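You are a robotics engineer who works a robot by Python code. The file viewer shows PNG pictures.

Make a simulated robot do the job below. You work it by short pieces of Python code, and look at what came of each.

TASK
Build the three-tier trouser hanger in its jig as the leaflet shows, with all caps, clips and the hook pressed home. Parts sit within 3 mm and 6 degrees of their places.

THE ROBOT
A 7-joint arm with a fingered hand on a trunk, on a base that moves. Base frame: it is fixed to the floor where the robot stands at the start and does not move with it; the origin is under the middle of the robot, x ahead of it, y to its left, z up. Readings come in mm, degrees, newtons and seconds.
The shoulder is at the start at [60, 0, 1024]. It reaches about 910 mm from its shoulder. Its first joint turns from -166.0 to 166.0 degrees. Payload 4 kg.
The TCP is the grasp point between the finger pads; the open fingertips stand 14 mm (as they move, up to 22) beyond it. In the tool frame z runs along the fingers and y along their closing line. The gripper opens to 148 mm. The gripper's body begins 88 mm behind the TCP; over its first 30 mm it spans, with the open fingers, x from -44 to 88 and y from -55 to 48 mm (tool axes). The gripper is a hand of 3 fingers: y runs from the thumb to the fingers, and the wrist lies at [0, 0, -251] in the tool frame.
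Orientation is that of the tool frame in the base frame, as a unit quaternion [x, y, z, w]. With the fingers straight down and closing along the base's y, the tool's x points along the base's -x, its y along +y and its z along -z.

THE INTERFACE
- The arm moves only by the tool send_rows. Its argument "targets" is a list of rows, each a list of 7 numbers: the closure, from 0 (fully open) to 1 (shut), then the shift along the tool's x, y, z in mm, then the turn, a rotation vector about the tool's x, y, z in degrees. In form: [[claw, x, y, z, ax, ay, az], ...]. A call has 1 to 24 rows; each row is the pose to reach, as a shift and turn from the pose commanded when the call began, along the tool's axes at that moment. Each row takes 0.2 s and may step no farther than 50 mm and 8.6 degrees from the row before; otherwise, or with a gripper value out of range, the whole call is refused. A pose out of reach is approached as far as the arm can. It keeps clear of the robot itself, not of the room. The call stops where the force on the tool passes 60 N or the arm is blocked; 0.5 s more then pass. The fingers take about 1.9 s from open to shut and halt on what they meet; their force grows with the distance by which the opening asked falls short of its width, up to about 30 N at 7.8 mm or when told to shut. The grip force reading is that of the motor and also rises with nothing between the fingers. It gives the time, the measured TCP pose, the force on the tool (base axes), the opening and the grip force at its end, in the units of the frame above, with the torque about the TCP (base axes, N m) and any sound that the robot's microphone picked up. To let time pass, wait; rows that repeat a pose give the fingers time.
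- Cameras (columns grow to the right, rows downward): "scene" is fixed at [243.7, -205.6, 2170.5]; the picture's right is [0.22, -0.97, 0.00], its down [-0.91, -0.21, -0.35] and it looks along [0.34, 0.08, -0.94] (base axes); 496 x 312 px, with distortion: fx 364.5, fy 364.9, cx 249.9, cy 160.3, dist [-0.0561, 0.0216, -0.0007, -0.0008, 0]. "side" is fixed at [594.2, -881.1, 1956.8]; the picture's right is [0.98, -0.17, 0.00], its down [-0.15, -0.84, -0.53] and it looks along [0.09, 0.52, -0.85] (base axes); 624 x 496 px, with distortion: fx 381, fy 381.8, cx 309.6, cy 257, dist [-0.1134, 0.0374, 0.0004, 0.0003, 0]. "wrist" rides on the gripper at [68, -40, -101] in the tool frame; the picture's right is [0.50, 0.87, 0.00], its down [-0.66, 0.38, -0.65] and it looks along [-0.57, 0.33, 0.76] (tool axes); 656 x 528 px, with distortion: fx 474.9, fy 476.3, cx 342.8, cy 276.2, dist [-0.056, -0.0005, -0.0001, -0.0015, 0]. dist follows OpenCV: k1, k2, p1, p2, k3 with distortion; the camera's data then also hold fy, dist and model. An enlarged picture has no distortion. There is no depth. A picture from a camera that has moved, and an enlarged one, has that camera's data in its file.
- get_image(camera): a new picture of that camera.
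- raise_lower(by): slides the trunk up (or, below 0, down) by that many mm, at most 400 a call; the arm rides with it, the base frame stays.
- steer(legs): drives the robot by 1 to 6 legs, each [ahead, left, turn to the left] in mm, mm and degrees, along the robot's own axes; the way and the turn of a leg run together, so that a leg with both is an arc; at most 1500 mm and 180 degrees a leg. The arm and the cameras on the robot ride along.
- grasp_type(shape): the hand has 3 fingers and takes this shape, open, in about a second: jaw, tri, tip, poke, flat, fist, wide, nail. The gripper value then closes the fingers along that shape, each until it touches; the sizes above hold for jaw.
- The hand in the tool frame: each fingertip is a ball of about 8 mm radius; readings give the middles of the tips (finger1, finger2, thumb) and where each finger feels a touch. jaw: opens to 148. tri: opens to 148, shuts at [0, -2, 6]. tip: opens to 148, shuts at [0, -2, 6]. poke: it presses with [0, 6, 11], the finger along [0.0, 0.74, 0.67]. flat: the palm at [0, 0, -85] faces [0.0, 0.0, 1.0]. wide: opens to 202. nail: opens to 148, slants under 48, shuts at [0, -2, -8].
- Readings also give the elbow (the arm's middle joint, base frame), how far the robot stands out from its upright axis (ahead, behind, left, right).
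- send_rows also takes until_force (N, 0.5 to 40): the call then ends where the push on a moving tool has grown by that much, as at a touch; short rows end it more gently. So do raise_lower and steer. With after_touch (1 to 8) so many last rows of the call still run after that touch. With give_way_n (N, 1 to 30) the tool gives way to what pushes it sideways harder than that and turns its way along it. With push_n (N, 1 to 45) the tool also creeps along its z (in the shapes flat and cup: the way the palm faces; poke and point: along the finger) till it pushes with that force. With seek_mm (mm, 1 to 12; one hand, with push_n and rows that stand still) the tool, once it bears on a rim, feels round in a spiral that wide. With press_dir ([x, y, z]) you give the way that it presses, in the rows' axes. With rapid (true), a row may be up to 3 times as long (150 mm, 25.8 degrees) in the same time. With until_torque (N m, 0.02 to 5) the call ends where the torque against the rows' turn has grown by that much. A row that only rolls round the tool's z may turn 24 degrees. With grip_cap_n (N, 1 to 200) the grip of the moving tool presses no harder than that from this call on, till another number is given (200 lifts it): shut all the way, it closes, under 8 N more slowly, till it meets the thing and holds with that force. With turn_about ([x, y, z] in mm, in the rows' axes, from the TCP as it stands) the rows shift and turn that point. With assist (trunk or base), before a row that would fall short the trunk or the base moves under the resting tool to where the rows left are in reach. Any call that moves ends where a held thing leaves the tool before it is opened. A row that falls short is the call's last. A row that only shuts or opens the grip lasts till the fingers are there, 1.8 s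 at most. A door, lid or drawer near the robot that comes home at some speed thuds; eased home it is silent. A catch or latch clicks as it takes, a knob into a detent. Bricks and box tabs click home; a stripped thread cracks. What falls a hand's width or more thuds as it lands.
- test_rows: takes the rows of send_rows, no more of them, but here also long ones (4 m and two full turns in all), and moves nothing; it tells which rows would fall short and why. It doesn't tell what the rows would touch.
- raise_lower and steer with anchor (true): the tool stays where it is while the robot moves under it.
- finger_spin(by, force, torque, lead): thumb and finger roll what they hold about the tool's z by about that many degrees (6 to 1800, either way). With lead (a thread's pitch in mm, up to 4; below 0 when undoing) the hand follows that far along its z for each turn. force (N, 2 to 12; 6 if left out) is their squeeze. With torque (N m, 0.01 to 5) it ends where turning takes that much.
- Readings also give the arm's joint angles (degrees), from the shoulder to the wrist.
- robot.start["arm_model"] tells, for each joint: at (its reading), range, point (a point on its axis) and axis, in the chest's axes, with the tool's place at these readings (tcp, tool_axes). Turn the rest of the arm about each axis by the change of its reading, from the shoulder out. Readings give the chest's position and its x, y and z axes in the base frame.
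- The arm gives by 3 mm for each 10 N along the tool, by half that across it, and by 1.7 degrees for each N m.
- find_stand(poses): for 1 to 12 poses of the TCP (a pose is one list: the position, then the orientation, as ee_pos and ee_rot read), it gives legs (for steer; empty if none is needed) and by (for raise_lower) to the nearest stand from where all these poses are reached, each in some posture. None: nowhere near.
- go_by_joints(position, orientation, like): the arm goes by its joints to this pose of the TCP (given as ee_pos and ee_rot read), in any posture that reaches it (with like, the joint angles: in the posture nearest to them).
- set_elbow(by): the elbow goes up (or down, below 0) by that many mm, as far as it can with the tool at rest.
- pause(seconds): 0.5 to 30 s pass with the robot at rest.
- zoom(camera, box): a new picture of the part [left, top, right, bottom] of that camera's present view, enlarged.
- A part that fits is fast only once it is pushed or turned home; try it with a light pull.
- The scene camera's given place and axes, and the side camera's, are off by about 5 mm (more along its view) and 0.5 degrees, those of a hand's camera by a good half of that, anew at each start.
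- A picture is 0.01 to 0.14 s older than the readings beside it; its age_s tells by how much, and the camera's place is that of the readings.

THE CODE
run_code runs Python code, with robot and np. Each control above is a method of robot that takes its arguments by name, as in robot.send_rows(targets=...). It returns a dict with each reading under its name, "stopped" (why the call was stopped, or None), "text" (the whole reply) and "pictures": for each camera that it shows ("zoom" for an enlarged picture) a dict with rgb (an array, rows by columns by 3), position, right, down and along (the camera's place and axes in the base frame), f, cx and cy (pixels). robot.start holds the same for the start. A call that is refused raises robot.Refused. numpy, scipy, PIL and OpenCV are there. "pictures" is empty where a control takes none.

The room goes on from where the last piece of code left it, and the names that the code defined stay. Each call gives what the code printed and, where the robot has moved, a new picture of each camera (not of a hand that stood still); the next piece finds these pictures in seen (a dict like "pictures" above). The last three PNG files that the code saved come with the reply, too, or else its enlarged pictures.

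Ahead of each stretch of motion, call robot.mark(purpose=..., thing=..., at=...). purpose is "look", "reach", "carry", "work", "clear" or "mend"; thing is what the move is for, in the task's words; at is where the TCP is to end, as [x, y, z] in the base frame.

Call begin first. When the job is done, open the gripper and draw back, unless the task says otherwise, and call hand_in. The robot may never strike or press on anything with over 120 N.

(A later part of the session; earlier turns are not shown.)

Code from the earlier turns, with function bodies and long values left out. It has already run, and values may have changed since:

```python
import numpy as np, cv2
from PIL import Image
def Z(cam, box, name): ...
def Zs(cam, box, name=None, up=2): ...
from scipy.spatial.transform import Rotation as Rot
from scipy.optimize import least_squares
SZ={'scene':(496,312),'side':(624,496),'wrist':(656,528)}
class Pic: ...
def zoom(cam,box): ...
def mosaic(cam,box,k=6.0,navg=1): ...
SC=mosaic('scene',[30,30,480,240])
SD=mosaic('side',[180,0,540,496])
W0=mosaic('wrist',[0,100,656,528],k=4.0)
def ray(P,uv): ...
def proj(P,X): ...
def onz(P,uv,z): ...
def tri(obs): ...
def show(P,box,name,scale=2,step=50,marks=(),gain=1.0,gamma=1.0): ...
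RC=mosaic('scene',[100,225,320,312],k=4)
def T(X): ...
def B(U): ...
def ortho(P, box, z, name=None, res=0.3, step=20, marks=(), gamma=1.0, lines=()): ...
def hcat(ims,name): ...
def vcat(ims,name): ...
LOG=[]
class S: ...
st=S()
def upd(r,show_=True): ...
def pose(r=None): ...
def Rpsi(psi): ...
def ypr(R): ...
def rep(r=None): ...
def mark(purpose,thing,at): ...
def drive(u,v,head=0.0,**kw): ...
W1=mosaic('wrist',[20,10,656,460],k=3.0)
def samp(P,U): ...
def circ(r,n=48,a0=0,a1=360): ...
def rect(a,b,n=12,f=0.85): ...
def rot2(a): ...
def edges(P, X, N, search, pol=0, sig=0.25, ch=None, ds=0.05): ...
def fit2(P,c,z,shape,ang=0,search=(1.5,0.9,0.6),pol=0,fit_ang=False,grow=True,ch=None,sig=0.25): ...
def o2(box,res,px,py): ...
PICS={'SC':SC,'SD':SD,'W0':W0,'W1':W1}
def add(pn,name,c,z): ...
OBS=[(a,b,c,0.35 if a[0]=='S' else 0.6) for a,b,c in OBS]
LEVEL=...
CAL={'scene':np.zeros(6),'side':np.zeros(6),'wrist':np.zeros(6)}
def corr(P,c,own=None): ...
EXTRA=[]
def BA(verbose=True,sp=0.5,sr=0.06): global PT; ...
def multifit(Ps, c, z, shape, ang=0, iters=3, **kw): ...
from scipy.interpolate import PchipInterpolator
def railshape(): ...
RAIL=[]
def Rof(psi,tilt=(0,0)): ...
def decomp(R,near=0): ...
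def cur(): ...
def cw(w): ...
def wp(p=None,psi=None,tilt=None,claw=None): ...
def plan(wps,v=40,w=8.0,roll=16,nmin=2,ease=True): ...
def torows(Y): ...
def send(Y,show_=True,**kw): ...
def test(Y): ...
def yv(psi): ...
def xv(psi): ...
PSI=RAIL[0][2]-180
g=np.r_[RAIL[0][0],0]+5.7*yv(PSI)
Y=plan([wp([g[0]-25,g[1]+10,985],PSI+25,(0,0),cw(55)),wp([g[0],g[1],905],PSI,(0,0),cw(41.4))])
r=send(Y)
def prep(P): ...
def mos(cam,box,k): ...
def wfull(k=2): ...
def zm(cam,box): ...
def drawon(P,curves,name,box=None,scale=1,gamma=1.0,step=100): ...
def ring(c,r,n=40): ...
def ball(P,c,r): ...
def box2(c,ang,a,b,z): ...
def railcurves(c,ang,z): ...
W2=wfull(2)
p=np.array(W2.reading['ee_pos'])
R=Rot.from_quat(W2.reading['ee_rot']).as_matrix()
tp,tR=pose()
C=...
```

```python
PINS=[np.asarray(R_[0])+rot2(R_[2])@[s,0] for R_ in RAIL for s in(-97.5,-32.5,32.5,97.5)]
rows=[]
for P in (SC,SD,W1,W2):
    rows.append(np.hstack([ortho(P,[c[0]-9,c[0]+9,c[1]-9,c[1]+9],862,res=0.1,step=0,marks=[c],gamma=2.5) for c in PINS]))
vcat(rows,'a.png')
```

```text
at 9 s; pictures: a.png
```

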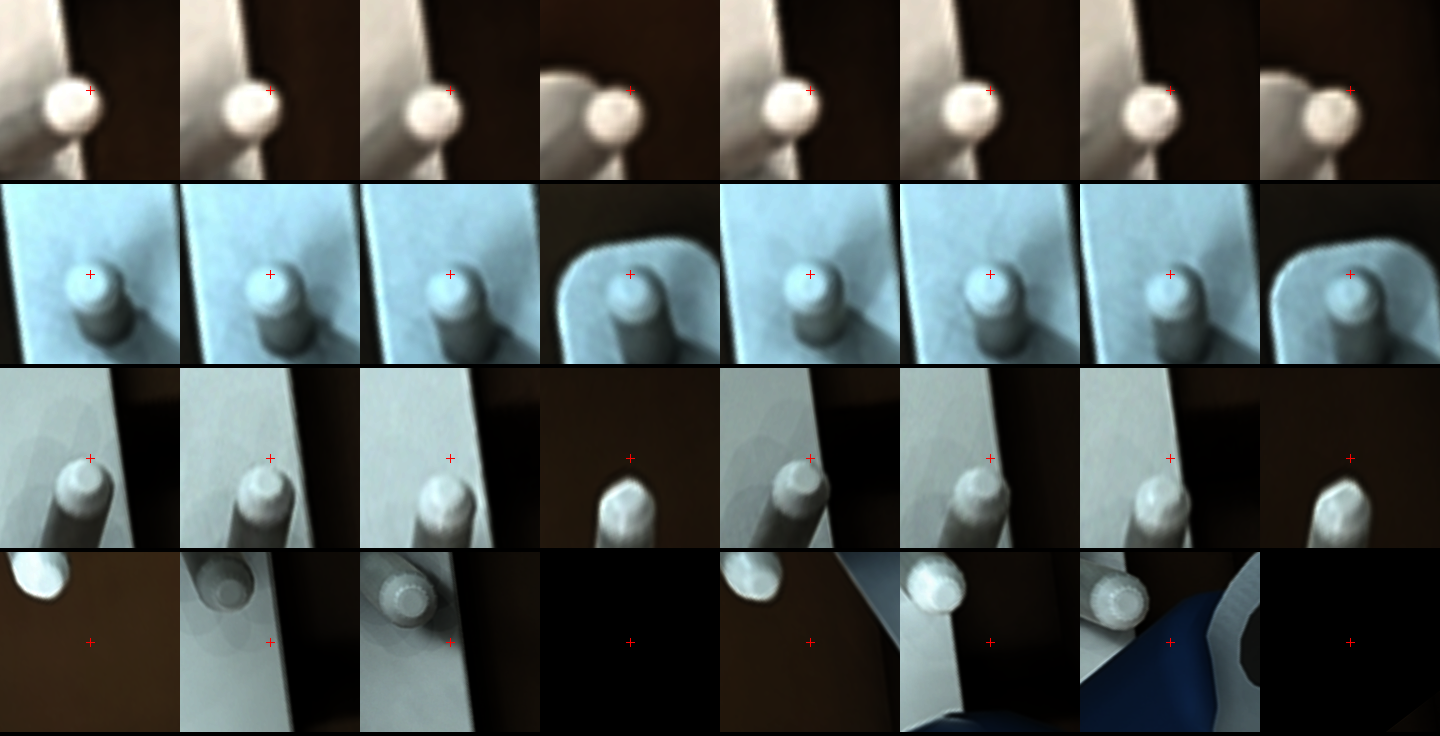

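```python
Rm=np.array([[0.4988,0.8667,-0.0008],[-0.6561,0.3769,-0.6539],[-0.5664,0.3267,0.7566]]).T; U_,_,V_=np.linalg.svd(Rm); MR=U_@V_; MP=np.array([68.,-40,-101])
def prep(P,reading=None):
    P.reading=reading or LOG[-1]
    if not hasattr(P,'posg'): P.posg=getattr(P,'pos0',P.pos).copy(); P.Rg=getattr(P,'R0',P.R).copy()
    if P.cam=='wrist':
        p=np.array(P.reading['ee_pos']); R=Rot.from_quat(P.reading['ee_rot']).as_matrix()
        P.pos0=0.4*P.posg+0.6*(p+R@MP); P.R0=Rot.from_matrix([P.Rg,R@MR]).mean().as_matrix()
    else: P.pos0=P.posg.copy(); P.R0=P.Rg.copy()
    corr(P,CAL[P.cam]); return P
pk={'SC':[(78,103),(77,107),(79,111),(79,113),(75,103),(76,107),(76,111),(77,113)],
'SD':[(94,103),(93,106),(93,109),(92,112),(92,102),(91,106),(91,109),(91,112)],
'W1':[(86,111),(88,116),(89,121),(89,124),(84,110),(84,116),(86,121),(86,125)],
'W2':[(46,35),(52,40),(51,48),None,(41,33),(41,40),(43,52),None]}
PICS['W2']=W2
def addo(pn,name,c,z,sig): OBS.append((pn,name,proj(PICS[pn],B([c[0],c[1],z])),sig))
for pn,L in pk.items():
    for i,q in enumerate(L):
        if q: c=PINS[i]; addo(pn,'tpin%d'%i,o2([c[0]-9,c[0]+9,c[1]-9,c[1]+9],.1,*q),862,{'SC':.5,'SD':.4,'W1':.8,'W2':1.0}[pn])
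c=onz(W2,(267,678),844); f=fit2(W2,T(c),844,circ(9),pol=-1); print(f); addo('W2','eye5',f[0],844,1.0)
LEVEL.append(['tpin%d'%i for i in range(8)])
for k in('W0','W1','W2'): prep(PICS[k],PICS[k].reading)
BA(sp=0.6,sr=0.06)
```

```text
(array([ 567.17, -864.9 ]), np.float64(0.006566245907842625), np.float64(0.0), 0.05398261933112109)
cost 25.7437134041377 283
scene [-3.45 -1.25  5.79 -0.12 -0.13  0.05] +- [2.33 2.09 3.28 0.08 0.1  0.09]
side [ 1.14 -1.35  2.26 -0.51  0.1  -0.02] +- [1.8  2.15 2.58 0.09 0.09 0.09]
wrist [ 0.78  0.73  1.68 -0.15  0.32  0.28] +- [0.66 1.6  1.91 0.08 0.09 0.09]
W0 [-0.12 -0.07 -0.    0.01  0.   -0.04]
W1 [ 0.08  0.08 -0.01  0.01 -0.    0.01]
W2 [-0.01 -0.12  0.03 -0.   -0.01  0.02]
blk0 [ 492.46 -444.24  855.2 ] [0.68 0.73 2.56] [0.0, 0.1, 0.1, 0.1]
blk1 [ 557.4  -444.13  855.15] [0.68 0.75 2.56] [0.1, 0.1, 0.0, 0.1]
blk2 [ 622.31 -444.06  855.11] [0.71 0.78 2.57] [0.1, 0.1, 0.1, 0.2]
blk3 [ 707.3  -443.96  854.95] [0.76 0.85 2.6 ] [0.1, 0.1, 0.1, 0.2]
eye0 [ 827.06 -751.22  841.9 ] [0.73 0.69 2.55] [0.2, 0.1, 0.1]
eye1 [ 832.32 -790.87  841.89] [0.75 0.69 2.55] [0.2, 0.1, 0.1]
eye2 [ 837.65 -830.53  841.87] [0.77 0.7  2.55] [0.2, 0.2, 0.4]
eye3 [ 553.64 -787.28  841.89] [0.45 0.47 2.54] [0.2, 0.2, 0.6]
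eye4 [ 558.92 -827.06  841.87] [0.46 0.47 2.54] [0.0, 0.1, 0.2]
eye5 [ 564.18 -866.71  841.8 ] [0.48 0.49 2.54] [0.1, 0.1, 0.1, 0.3]
hookblk [822.54 309.69 836.89] [2.33 3.7  4.62] [0.6, 0.7]
jigFL [ 795.47 -276.98  837.81] [1.38 1.38 2.71] [0.6, 2.6, 1.7, 2.5]
jigFR [ 794.64 -611.06  837.82] [1.18 1.06 2.71] [2.2, 1.4, 1.0]
jigNL [ 438.19 -277.14  837.8 ] [1.09 1.06 2.71] [1.5, 1.1, 0.4]
jigNR [ 438.29 -610.8   837.8 ] [0.85 0.91 2.71] [1.7, 4.6, 3.5]
leafBL [ 903.17 -424.34  824.46] [1.49 1.51 2.97] [1.1, 0.4, 2.7]
leafBR [ 905.6  -841.82  824.46] [1.46 1.11 2.97] [2.5, 2.8, 3.1]
leafTL [1053.44 -422.44 1083.24] [1.71 1.6  2.99] [0.5, 0.5]
leafTR [1055.21 -840.18 1083.25] [1.67 1.23 2.99] [0.9, 0.7]
matFL [648.5  447.44 823.14] [2.3  3.25 3.19] [1.9, 2.8]
matFR [648.38 140.51 823.15] [1.76 2.33 3.18] [0.3, 0.4, 1.1]
matNL [460.79 447.45 823.18] [2.18 3.14 3.19] [1.3, 2.5]
matNR [460.74 139.62 823.17] [1.59 2.22 3.18] [0.6, 2.2, 1.0]
shelf [ 696.78  -84.8  1351.74] [1.53 1.83 2.99] [1.8, 1.8]
tpin0 [ 609.59 -902.98  857.89] [0.52 0.53 2.53] [0.3, 0.4, 0.4, 1.0]
tpin1 [ 674.02 -894.57  857.82] [0.56 0.56 2.53] [0.5, 0.2, 0.2, 1.4]
tpin2 [ 738.41 -886.01  857.77] [0.63 0.6  2.54] [0.2, 0.3, 0.1, 0.7]
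tpin3 [ 802.64 -877.34  857.88] [0.73 0.67 2.54] [0.0, 0.1, 0.5]
tpin4 [ 614.99 -942.5   857.84] [0.56 0.57 2.53] [0.4, 0.3, 0.2, 0.6]
tpin5 [ 679.3  -933.94  857.77] [0.6  0.6  2.53] [0.1, 0.2, 0.2, 0.5]
tpin6 [ 743.52 -925.44  857.84] [0.66 0.63 2.53] [0.2, 0.2, 0.5, 0.7]
tpin7 [ 807.93 -916.97  857.85] [0.76 0.69 2.54] [0.1, 0.1, 0.3]
yk0 [ 817.9  -681.45  841.87] [0.73 0.71 2.56] [0.0, 0.1, 0.3]
yk1 [ 544.49 -717.46  841.94] [0.46 0.48 2.55] [0.2, 0.2, 0.3]
at 9 s; pictures: none, as the robot has not moved
```

```python
tp,tR=pose(); wc=tp+tR@np.array([0,0,-250.7])
def rawpx(cam,U):
    p=robot.start['pictures'][cam]; P=Pic(p); uv=proj(P,B(U))
    K={'scene':[-0.0561,0.0216],'side':[-0.1134,0.0374]}[cam]; d=(uv-[P.cx,P.cy])/P.f; r2=(d**2).sum(-1,keepdims=True)
    return d*(1+K[0]*r2+K[1]*r2**2)*P.f+[P.cx,P.cy]
def zat(cam,U,k=6):
    W,H=SZ[cam]; w,h=W/k,H/k
    if cam=='wrist':
        p=np.array(st.r['ee_pos']); R=Rot.from_quat(st.r['ee_rot']).as_matrix(); c=(B(U)-(p+R@MP))@(R@MR); d=c[:2]/c[2]; q=d*(1-0.056*(d@d))*475+[342.8,276.2]
    else: q=rawpx(cam,U)
    l=np.clip(q[0]-w/2,0,W-w); t=np.clip(q[1]-h/2,0,H-h)
    return zm(cam,[l,t,l+w,t+h])
A1=zat('scene',wc); A2=zat('side',wc)
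hcat([drawon(P,[ball(P,wc,40),ball(P,wc,0.5)],None,scale=1.3) for P in(A1,A2)],'a.png')
```

```text
at 9 s; pictures: a.png
```

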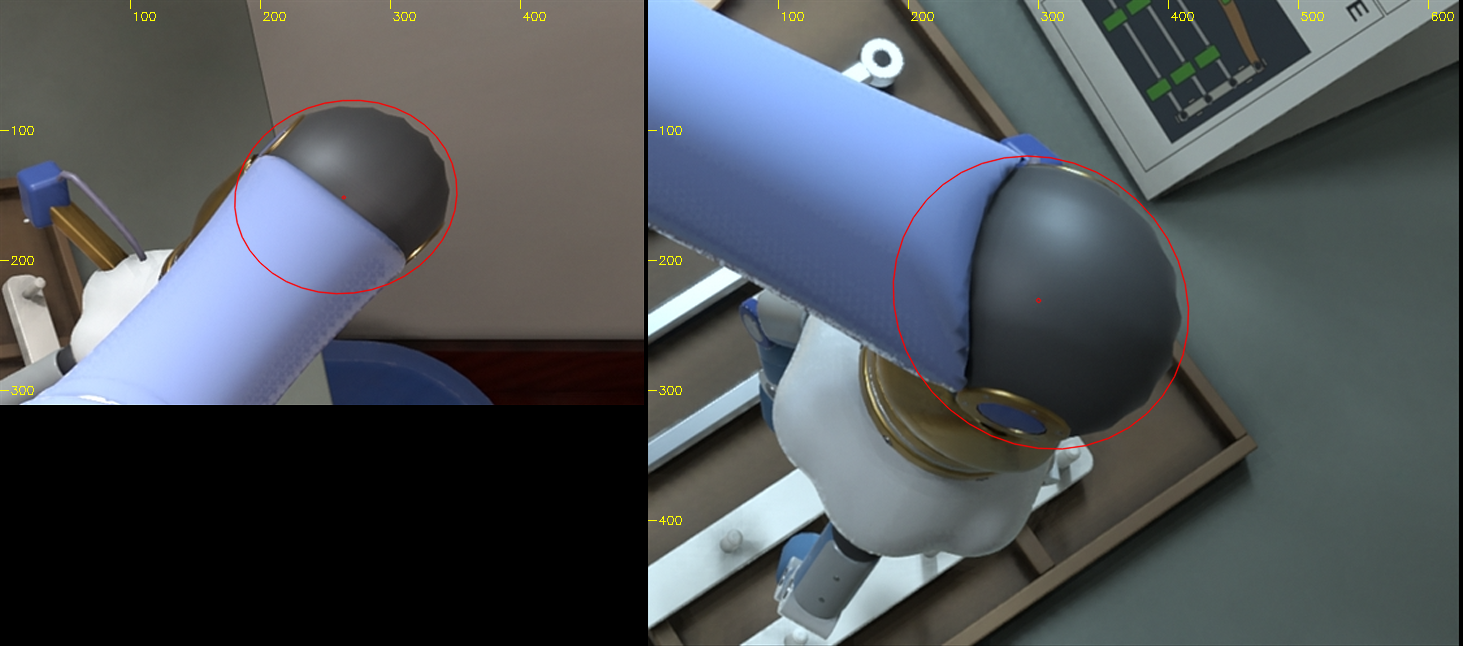

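```python
def sph_pts(P,c,r,pxrange):
    C=ball(P,c,r); a=np.linspace(0,39,240); C=np.c_[[np.interp(a,np.arange(40),C[:,i]) for i in range(3)]].T
    N=C-np.asarray(c); N/=np.linalg.norm(N,axis=1)[:,None]
    s,g_=edges(P,C,N,2.5); X=C+s[:,None]*N; uv=proj(P,B(X)); d=uv-proj(P,B(c)); ang=np.degrees(np.arctan2(-d[:,1],d[:,0]))
    m=np.zeros(len(ang),bool)
    for lo,hi in pxrange: m|=(ang>lo)&(ang<hi)
    return uv[m]
prep(RC,robot.start); prep(A1); prep(A2)
p0,R0_=pose(robot.start); wc0=p0+R0_@np.array([0,0,-250.7])
SPH=[(A1,wc,sph_pts(A1,wc,37.5,[(-22,108)])),(A2,wc,sph_pts(A2,wc,37.5,[(-72,50)])),(RC,wc0,sph_pts(RC,wc0,37.5,[(-12,100)]))]
def sres(P,c,uv):
    d=np.array([ray(P,q) for q in uv]); return np.linalg.norm(np.cross(B(c)-P.pos,d),axis=1)
for P,c,uv in SPH:
    s=least_squares(lambda x:np.r_[sres(P,c+x[:3],uv)-x[3],x[:3]*0.02],[0,0,0,37],loss='soft_l1',f_scale=0.3); print(s.x,np.std(s.fun))
s=least_squares(lambda x:np.r_[sres(A1,wc+x[:3],SPH[0][2])-x[3],sres(A2,wc+x[:3],SPH[1][2])-x[3]],[0,0,0,37],loss='soft_l1',f_scale=0.3); print('both',s.x,np.std(s.fun))
```

```text
[-3.75  4.98  6.29 37.57] 0.2786474040498266
[-125.1   -35.41  312.87   23.08] 0.8075182009535807
[-37.36  -5.63 548.53  12.6 ] 1.2416453252152015
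both [ 0.05  0.45 -0.95 37.91] 0.49480479372729524
at 9 s; pictures: none, as the robot has not moved
```

```python
def ex1(cal,X):
    corr(A1,cal['scene']); corr(A2,cal['side'])
    a=sres(A1,wc,SPH[0][2][::4]); b=sres(A2,wc,SPH[1][2][::4]); e=np.r_[a,b]; return (e-e.mean())/1.5
EXTRA[:]=[ex1]
BA(verbose=False,sp=0.6); print(CAL, PT['blk0'],PT['eye5'],PT['tpin0'],PT['jigNL'],PT['matNR'])
ZE=np.mean([PT['eye%d'%i][2] for i in range(6)]); ZB=np.mean([PT['blk%d'%i][2] for i in range(3)])
RAIL=[fit2(SD,c,ZE-2,railshape(),ang=7.55,pol=-1,fit_ang=True,search=(2,1,.6)) for c in ((706.2,-890.2),(711.5,-929.7))]; print(RAIL)
JC=np.mean([PT['blk%d'%i] for i in range(3)],0); ja=np.degrees(np.arctan2(PT['blk3'][1]-PT['blk0'][1],PT['blk3'][0]-PT['blk0'][0])); print(JC,ja)
def J(a,b,z=0): return np.r_[JC[:2]+rot2(ja)@[a-65,b],ZB+z]   # a: from the near bar, b: to the left
for side in(1,-1):
    Ps=[SC,SD,W1] if side<0 else [SC,SD,W0]
    for a,b,sh in((32.5,13.5,rect(16,4.5,8,.6)),(32.5,-13.5,rect(16,4.5,8,.6)),(162.5,13.5,rect(16,4.5,8,.6)),(162.5,-13.5,rect(16,4.5,8,.6)),(211.3,0,rect(4.5,16,8,.7))):
        q=J(a,side*138+b); X,e,d,_=multifit(Ps,q,ZB,sh,pol=-1,search=(0.9,0.6)); print(side,a,b,X-q,e,d)
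tp,tR=pose()
C=railcurves(RAIL[0][0],RAIL[0][2],ZE-2)+railcurves(RAIL[1][0],RAIL[1][2],ZE-2)+[ring(PT['eye5'],9)]+[ball(W2,tp+tR@np.array(t),8) for t in st.r['fingertips']]
drawon(W2,C,'a.png',box=[200,100,1200,850]);
hcat([ortho(P,[660,830,-975,-880],ZE-17,res=0.25,step=10) for P in (SC,SD,W1)],'b.png')
```

```text
{'scene': array([-3.14, -1.73,  5.  , -0.12, -0.14,  0.07]), 'side': array([ 0.67, -0.92,  1.77, -0.47,  0.12, -0.02]), 'wrist': array([ 0.8 ,  1.05,  1.32, -0.16,  0.32,  0.29])} [ 492.55 -444.27  855.7 ] [ 564.13 -866.78  842.34] [ 609.52 -903.06  858.44] [ 438.32 -277.14  838.32] [461.02 139.78 823.65]
[(array([ 707.36, -890.19]), np.float64(0.04788878065372419), np.float64(7.520927564027842), 0.0464294286695571), (array([ 712.6 , -929.82]), np.float64(-0.005506857351533145), np.float64(7.485601379733735), 0.04695339403790012)]
[ 557.49 -444.19  855.66] 0.06344664721903231
1 32.5 13.5 [-0.01 -0.45 -0.45] [0.11 0.03 0.09] [np.float64(0.18), np.float64(0.11), np.float64(0.09)]
1 32.5 -13.5 [ 0.09 -0.05 -0.73] [0.23 0.15 0.17] [np.float64(0.22), np.float64(0.12), np.float64(0.1)]
1 162.5 13.5 [-0.29 -0.41 -0.53] [0.2  0.07 0.14] [np.float64(0.16), np.float64(0.19), np.float64(0.17)]
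1 162.5 -13.5 [-0.18 -0.08 -0.7 ] [0.12 0.09 0.09] [np.float64(0.16), np.float64(0.11), np.float64(0.09)]
1 211.3 0 [-0.21 -0.22 -0.64] [0.17 0.11 0.08] [np.float64(0.19), np.float64(0.17), np.float64(0.07)]
-1 32.5 13.5 [ 0.07 -0.02 -0.88] [0.06 0.17 0.13] [np.float64(0.11), np.float64(0.1), np.float64(0.11)]
-1 32.5 -13.5 [ 0.12  0.23 -0.99] [0.05 0.13 0.1 ] [np.float64(0.17), np.float64(0.08), np.float64(0.05)]
-1 162.5 13.5 [ 0.09 -0.02 -1.05] [0.03 0.14 0.12] [np.float64(0.15), np.float64(0.09), np.float64(0.23)]
-1 162.5 -13.5 [ 0.08  0.28 -1.07] [0.06 0.13 0.08] [np.float64(0.24), np.float64(0.13), np.float64(0.17)]
-1 211.3 0 [ 0.1   0.12 -1.05] [0.06 0.1  0.07] [np.float64(0.18), np.float64(0.1), np.float64(0.19)]
at 9 s; pictures: a.png, b.png
```

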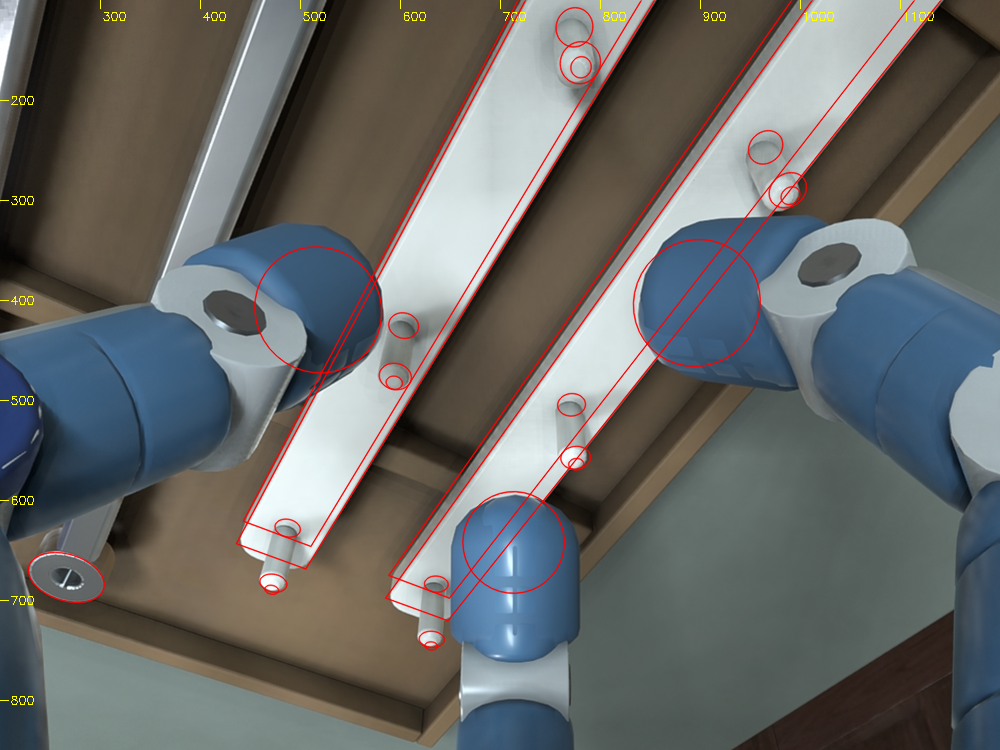

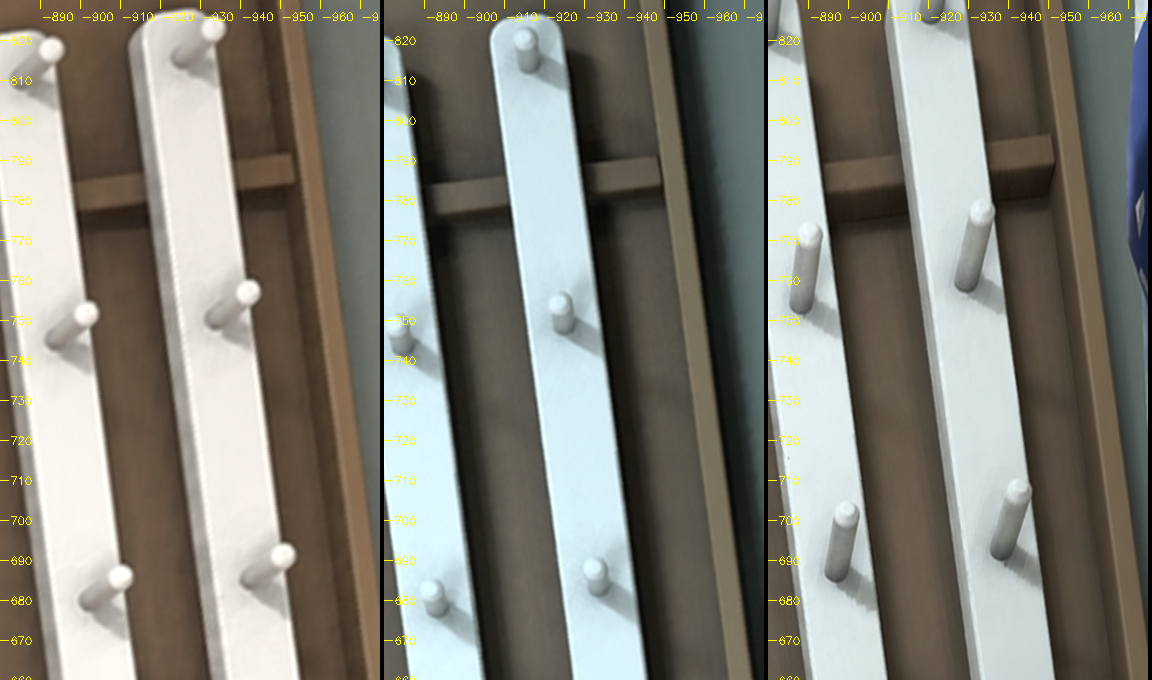

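```python
def send(Y,show_=True,alpha=0.4,**kw):
    Y=np.array(Y)
    while len(Y):
        x=cur(); k=min(24,len(Y))
        while abs(Y[k-1][3]-x[3])>178: k-=1
        r=robot.send_rows(targets=torows(Y[:k]),**kw); y=Y[k-1]; st.claw=float(np.clip(y[6],0,1)); st.psi=y[3]
        free=r['stopped'] is None and not any(q in kw for q in('push_n','give_way_n'))
        upd(r,show_); Y=Y[k:]
        if free:
            p,R=pose(); Rc=Rof(y[3],y[4:6]); a=alpha if np.linalg.norm(r['ft_force'])<2.5 and not len(Y) else 0
            if show_: print('   reading-aim',p-y[:3],Rot.from_matrix(R@Rc.T).as_rotvec(degrees=True))
            st.cmd=(y[:3]+a*(p-y[:3]),Rot.from_rotvec(0.7*a*Rot.from_matrix(R@Rc.T).as_rotvec()).as_matrix()@Rc)
        else: st.cmd=None
        if r['stopped']: print(r['text'][:300]); break
    return r
def hold(claw,n=1):
    x=cur(); x[6]=claw; return np.array([x]*n)
st.cmd=(pose()[0],st.cmd[1])
PSI=RAIL[0][2]-180
g=np.r_[RAIL[0][0],842.2]+5.7*yv(PSI); print(g)
mark('reach','first side rail',g)
r=send(plan([wp([g[0],g[1],875],PSI,(0,0)),wp(g)],v=8),until_force=4)
if not r['stopped']:
    r=send(hold(1.0),grip_cap_n=18,alpha=0); print(r['text'])
```

```text
[ 708.11 -895.85  842.2 ]
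t 12.1 pos [ 707.73 -896.01  842.2 ] yaw/lean [-172.53    0.01    0.11] F [ 0.11 -0.43  0.3 ] Tq [ 0.02 -0.01  0.  ] w 41.1 g 0.0 stop None
   tips [[25.0, 13.7, 5.9], [-23.9, 14.5, 5.9], [-0.1, -27.9, 6.3]] elbow [ 481.4  -684.48 1186.6 ] q [8.2, 56.7, -39.5, 66.7, 35.0, 68.1, 35.1] chest [ 130.63 -616.19 1023.2 ]
    {"joints allow a turn about the tool's z of": [150.0, -250.0]}
   reading-aim [-0.38 -0.17 -0.  ] [ 0.11 -0.01 -0.05]
t 13.4 pos [ 708.12 -896.1   842.7 ] yaw/lean [-172.53    0.01    0.11] F [ 1.27 -0.29  1.4 ] Tq [-0.04 -0.03  0.02] w 24.1 g 0.1 stop None
   tips [[13.6, 9.0, 7.0], [-16.2, 9.1, 5.3], [-0.2, -23.7, 5.5]] elbow [ 481.89 -680.49 1186.7 ] q [8.2, 56.7, -39.5, 66.6, 35.0, 68.1, 35.2] chest [ 130.63 -616.19 1023.2 ]
    {'mean force': [-0.32, -0.04, 0.1], 'touch': [[13.8, 4.4, 12.6], None, [0.2, -15.5, 6.0]], "joints allow a turn about the tool's z of": [150.0, -250.0]}
   reading-aim [ 0.16 -0.19  0.5 ] [ 0.08 -0.   -0.04]
time: 13.4
ee_pos: [887.8, -718.5, 842.7]
ee_rot: [0.984, 0.175, 0.0, -0.001]
ft_force: [1.3, 0.0, 1.4]
mean force: [-0.32, -0.04, 0.1]
wrist_torque: [-0.03, -0.04, 0.02]
width: 24.1
grasp_force: 0.1
shape: jaw
fingertips: [[13.6, 9.0, 7.0], [-16.2, 9.1, 5.3], [-0.2, -23.7, 5.5]]
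touch: [[13.8, 4.4, 12.6], -, [0.2, -15.5, 6.0]]
joint angles: [8.2, 56.7, -39.5, 66.6, 35.0, 68.1, 35.2]
elbow: [619.7, -557.9, 1186.7]
joints allow a turn about the tool's z of: [150.0, -250.0]
trunk travel left (down, up): [-459.0, 131.0]
robot x, y, heading: [262.5, -573.2, 12.7]
stands out: [666.0, 312.0, 326.0, 333.0]
chest position: [262.9, -572.4, 1023.2]
chest axes: [[0.9756, 0.2194, -0.0001], [-0.2194, 0.9756, 0.0], [0.0001, 0.0, 1.0]]
at 13 s; pictures: scene, wrist, side
```

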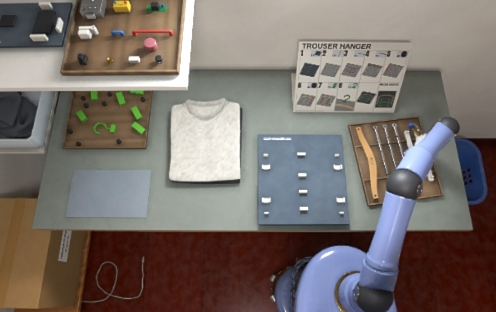

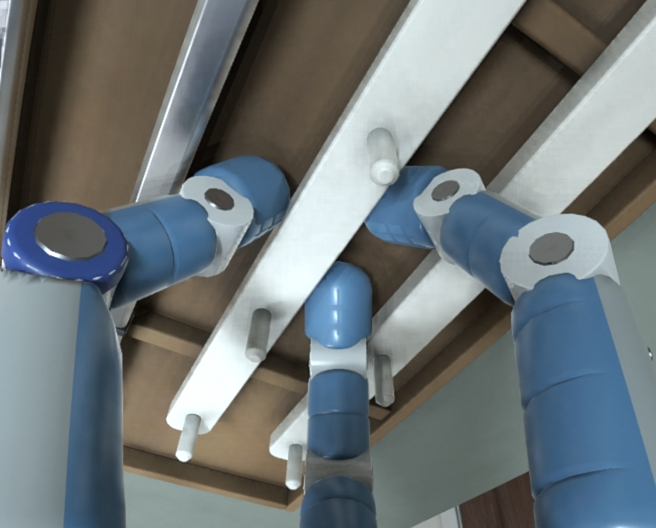

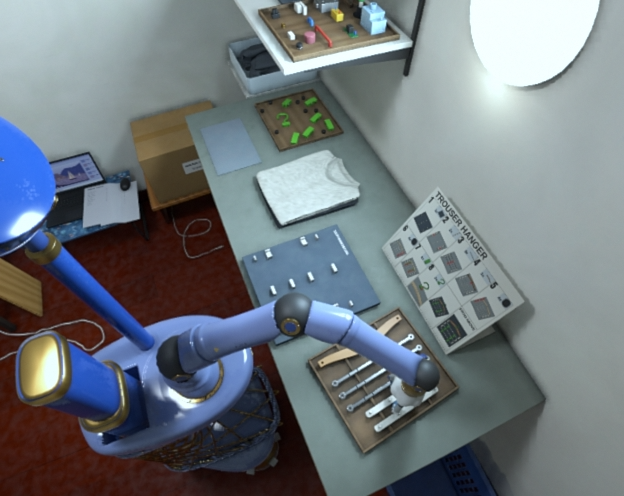

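```python
W3=mos('wrist',[130,80,560,480],3)
tp,tR=pose()
C=railcurves(RAIL[0][0],RAIL[0][2],ZE-2)+railcurves(RAIL[1][0],RAIL[1][2],ZE-2)+[ball(W3,tp+tR@np.array(t),8) for t in st.r['fingertips']]
drawon(W3,C,'a.png');
r=robot.test_rows(targets=[[1,0,0,0,0,0,0]]); print(r['text'])
```

```text
every row is in reach
fingertips at the last pose, as now bent (base frame): [[903.0, -722.0, 835.0], [875.0, -733.0, 836.0], [879.0, -696.0, 836.0]]
at 13 s; pictures: scene, wrist, side, a.png
```

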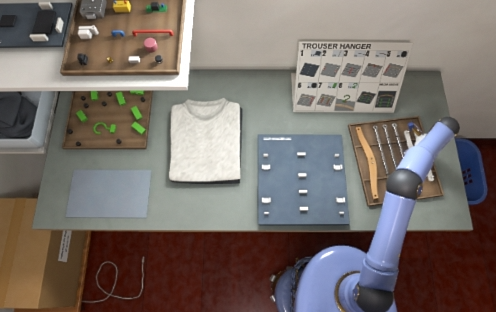

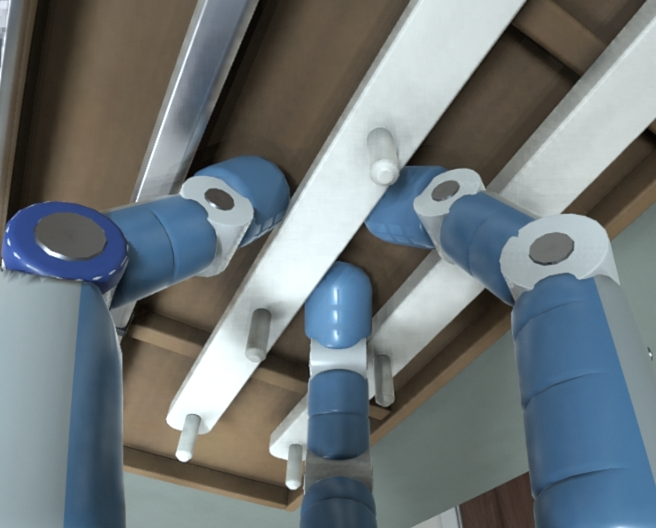

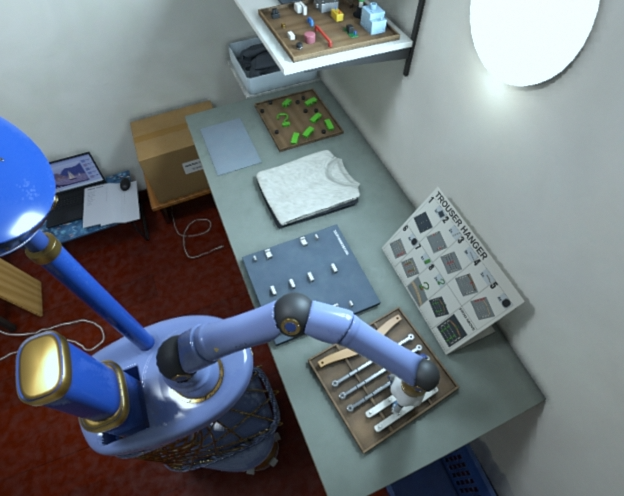

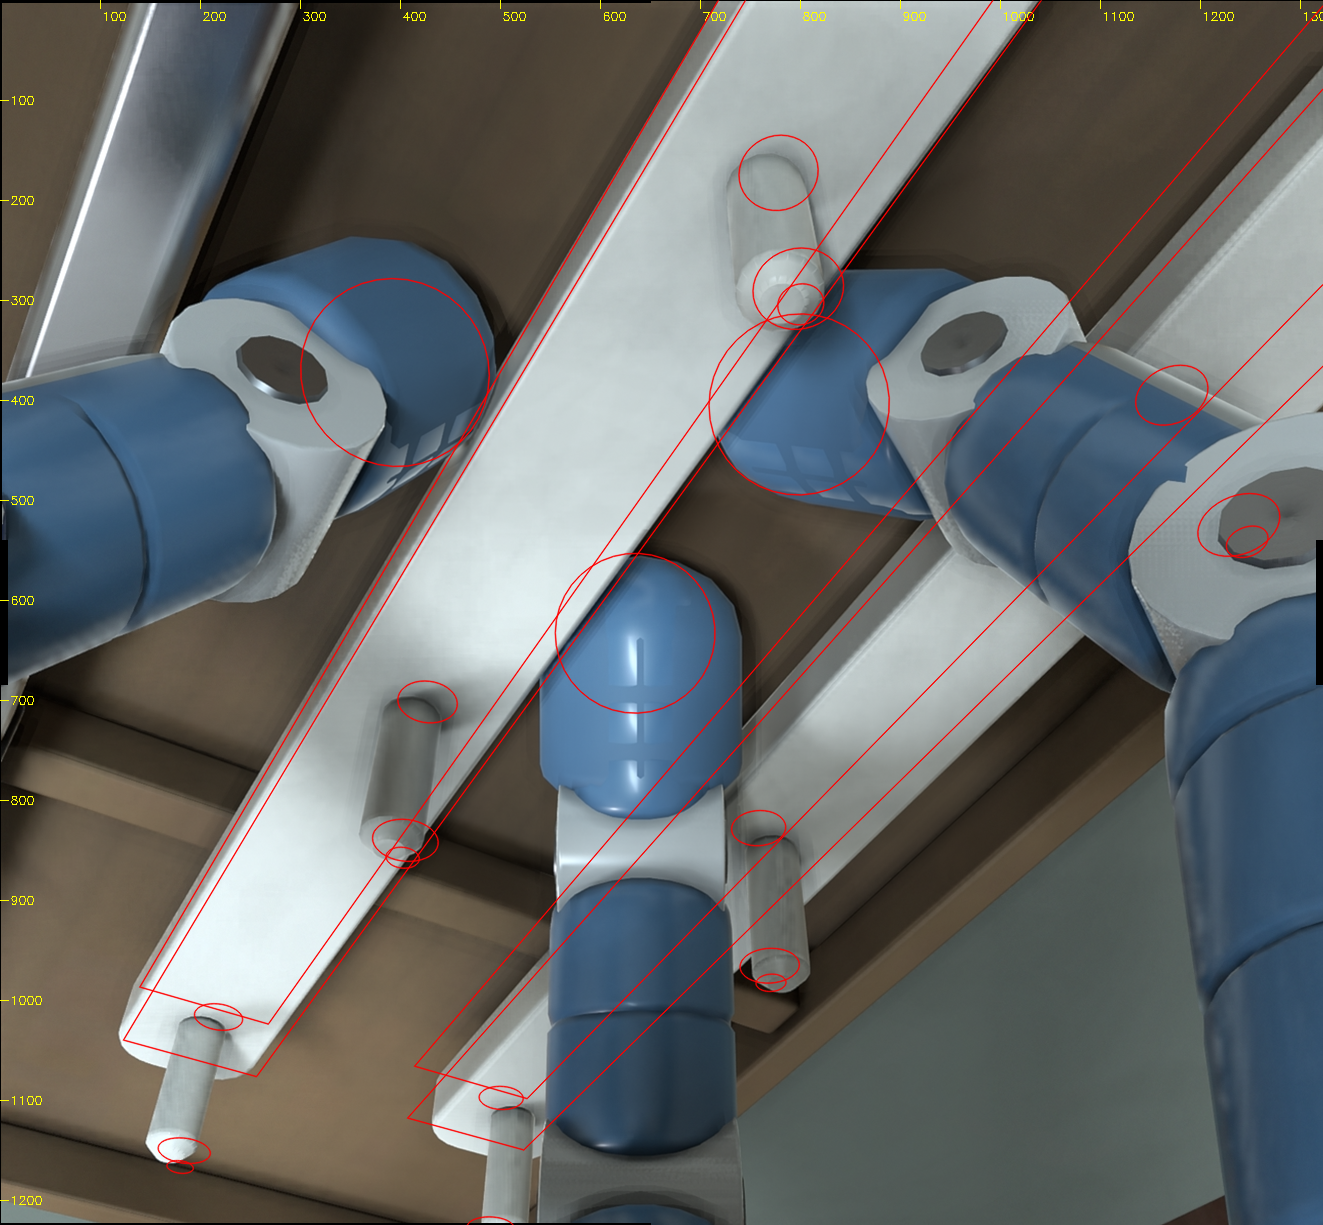

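```python
r=upd(robot.pause(seconds=0.5))
```

```text
t 13.9 pos [ 707.83 -896.04  842.2 ] yaw/lean [-172.53    0.01    0.11] F [-0.39  0.09 -0.6 ] Tq [ 0.01  0.02 -0.02] w 22.3 g 17.9 stop None
   tips [[8.9, 6.9, 5.7], [-12.1, 7.6, 4.6], [-0.6, -23.9, 6.5]] elbow [ 479.32 -680.53 1184.1 ] q [8.2, 56.7, -39.5, 66.7, 35.0, 68.1, 35.1] chest [ 130.73 -616.22 1023.2 ]
    {'mean force': [1.1, -0.05, 1.54], 'touch': [[9.2, 1.1, 6.8], [-11.8, 0.6, 3.8], [0.3, -17.4, 4.8]]}
at 14 s; pictures: scene, wrist, side
```

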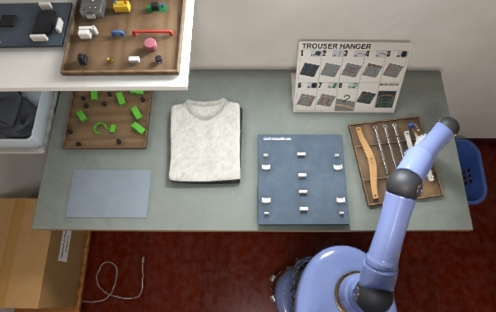

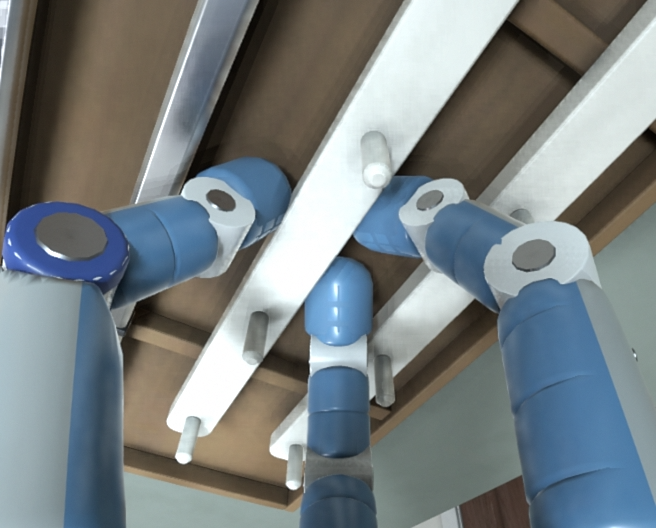

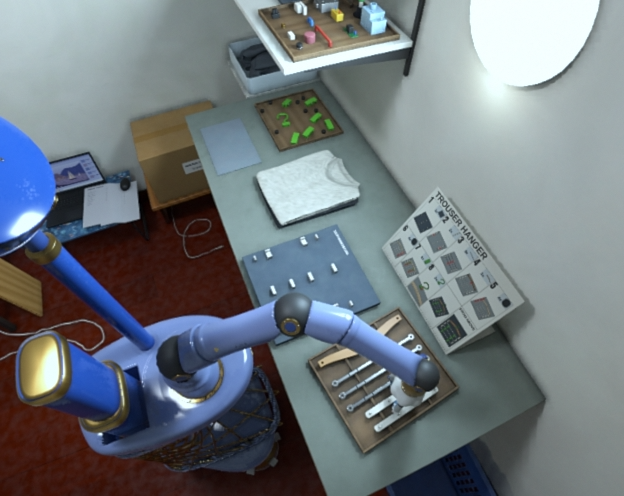

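```python
c=J(97.5,137.8); PSI2=-180+ja
h=np.r_[c[:2],876]+8.3*yv(PSI2)
mark('carry','first side rail',[h[0],h[1],857.7])
x=cur()
Y=plan([wp([x[0],x[1],875]),wp([x[0]-10,x[1]+50,920]),wp([h[0]+15,h[1]-70,918],PSI2+1),wp([h[0],h[1],893],PSI2),wp(h)],v=45)
print(len(Y)); r=send(Y)
```

```text
19
t 18.2 pos [ 588.21 -314.2   878.6 ] yaw/lean [179.93  -0.11   0.01] F [0.63 0.06 0.  ] Tq [ 0.02 -0.01  0.01] w 21.7 g 17.7 stop None
   tips [[5.2, 5.1, 4.6], [-8.2, 4.1, 1.2], [0.4, -23.2, 5.4]] elbow [ 306.89 -409.9  1264.3 ] q [-66.6, 40.0, -42.9, 92.3, 30.6, 59.9, 104.7] chest [ 130.53 -616.17 1023.3 ]
    {'touch': [[4.5, 1.1, 3.9], [-6.8, -0.1, 2.8], [0.1, -17.4, 5.6]], "joints allow a turn about the tool's z of": [90.0, -340.0]}
   reading-aim [-1.63  0.45  2.6 ] [-0.02  0.12 -0.13]
at 18 s; pictures: scene, wrist, side
```

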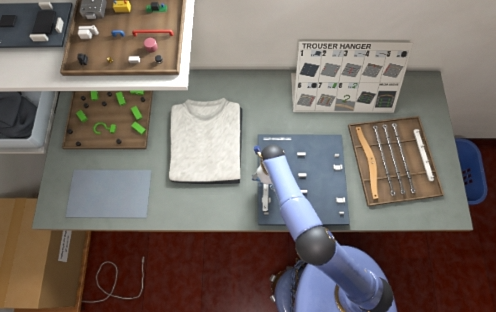

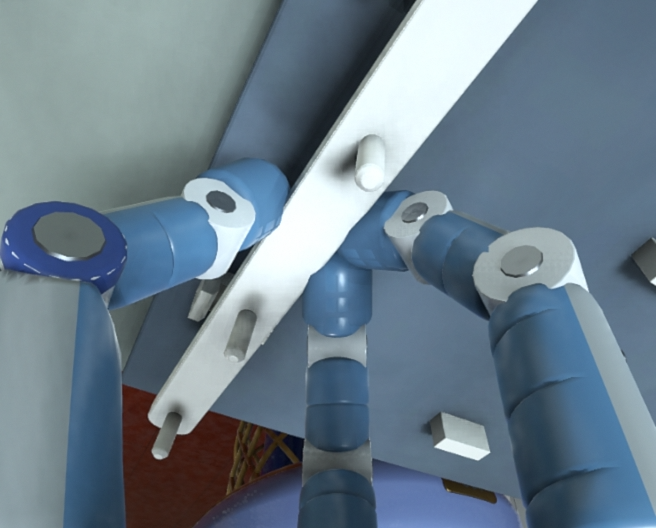

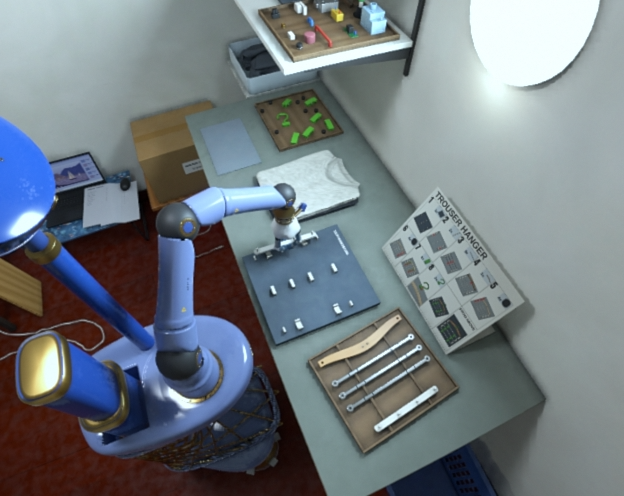

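```python
def mbox(cam,Us,pad=8):
    q=np.array([rawpx(cam,U) for U in Us]); W,H=SZ[cam]
    return [max(0,q[:,0].min()-pad),max(0,q[:,1].min()-pad),min(W,q[:,0].max()+pad),min(H,q[:,1].max()+pad)]
def snap(Us,wk=2,wbox=(0,0,656,528)):
    return mos('scene',mbox('scene',Us),6),mos('side',mbox('side',Us),6),(mos('wrist',list(wbox),wk) if wk else None)
Sc,Sd,Wr=snap([J(-20,160),J(215,160),J(-20,115,30),J(215,115,30)])
tp,tR=pose(); C=railcurves(J(97.5,137.8),0,tp[2]-1)
hcat([drawon(Sc,C,None,scale=2),drawon(Sd,C,None,scale=1.6)],'a.png'); drawon(Wr,C,'b.png');
```

```text
at 18 s; pictures: b.png
```

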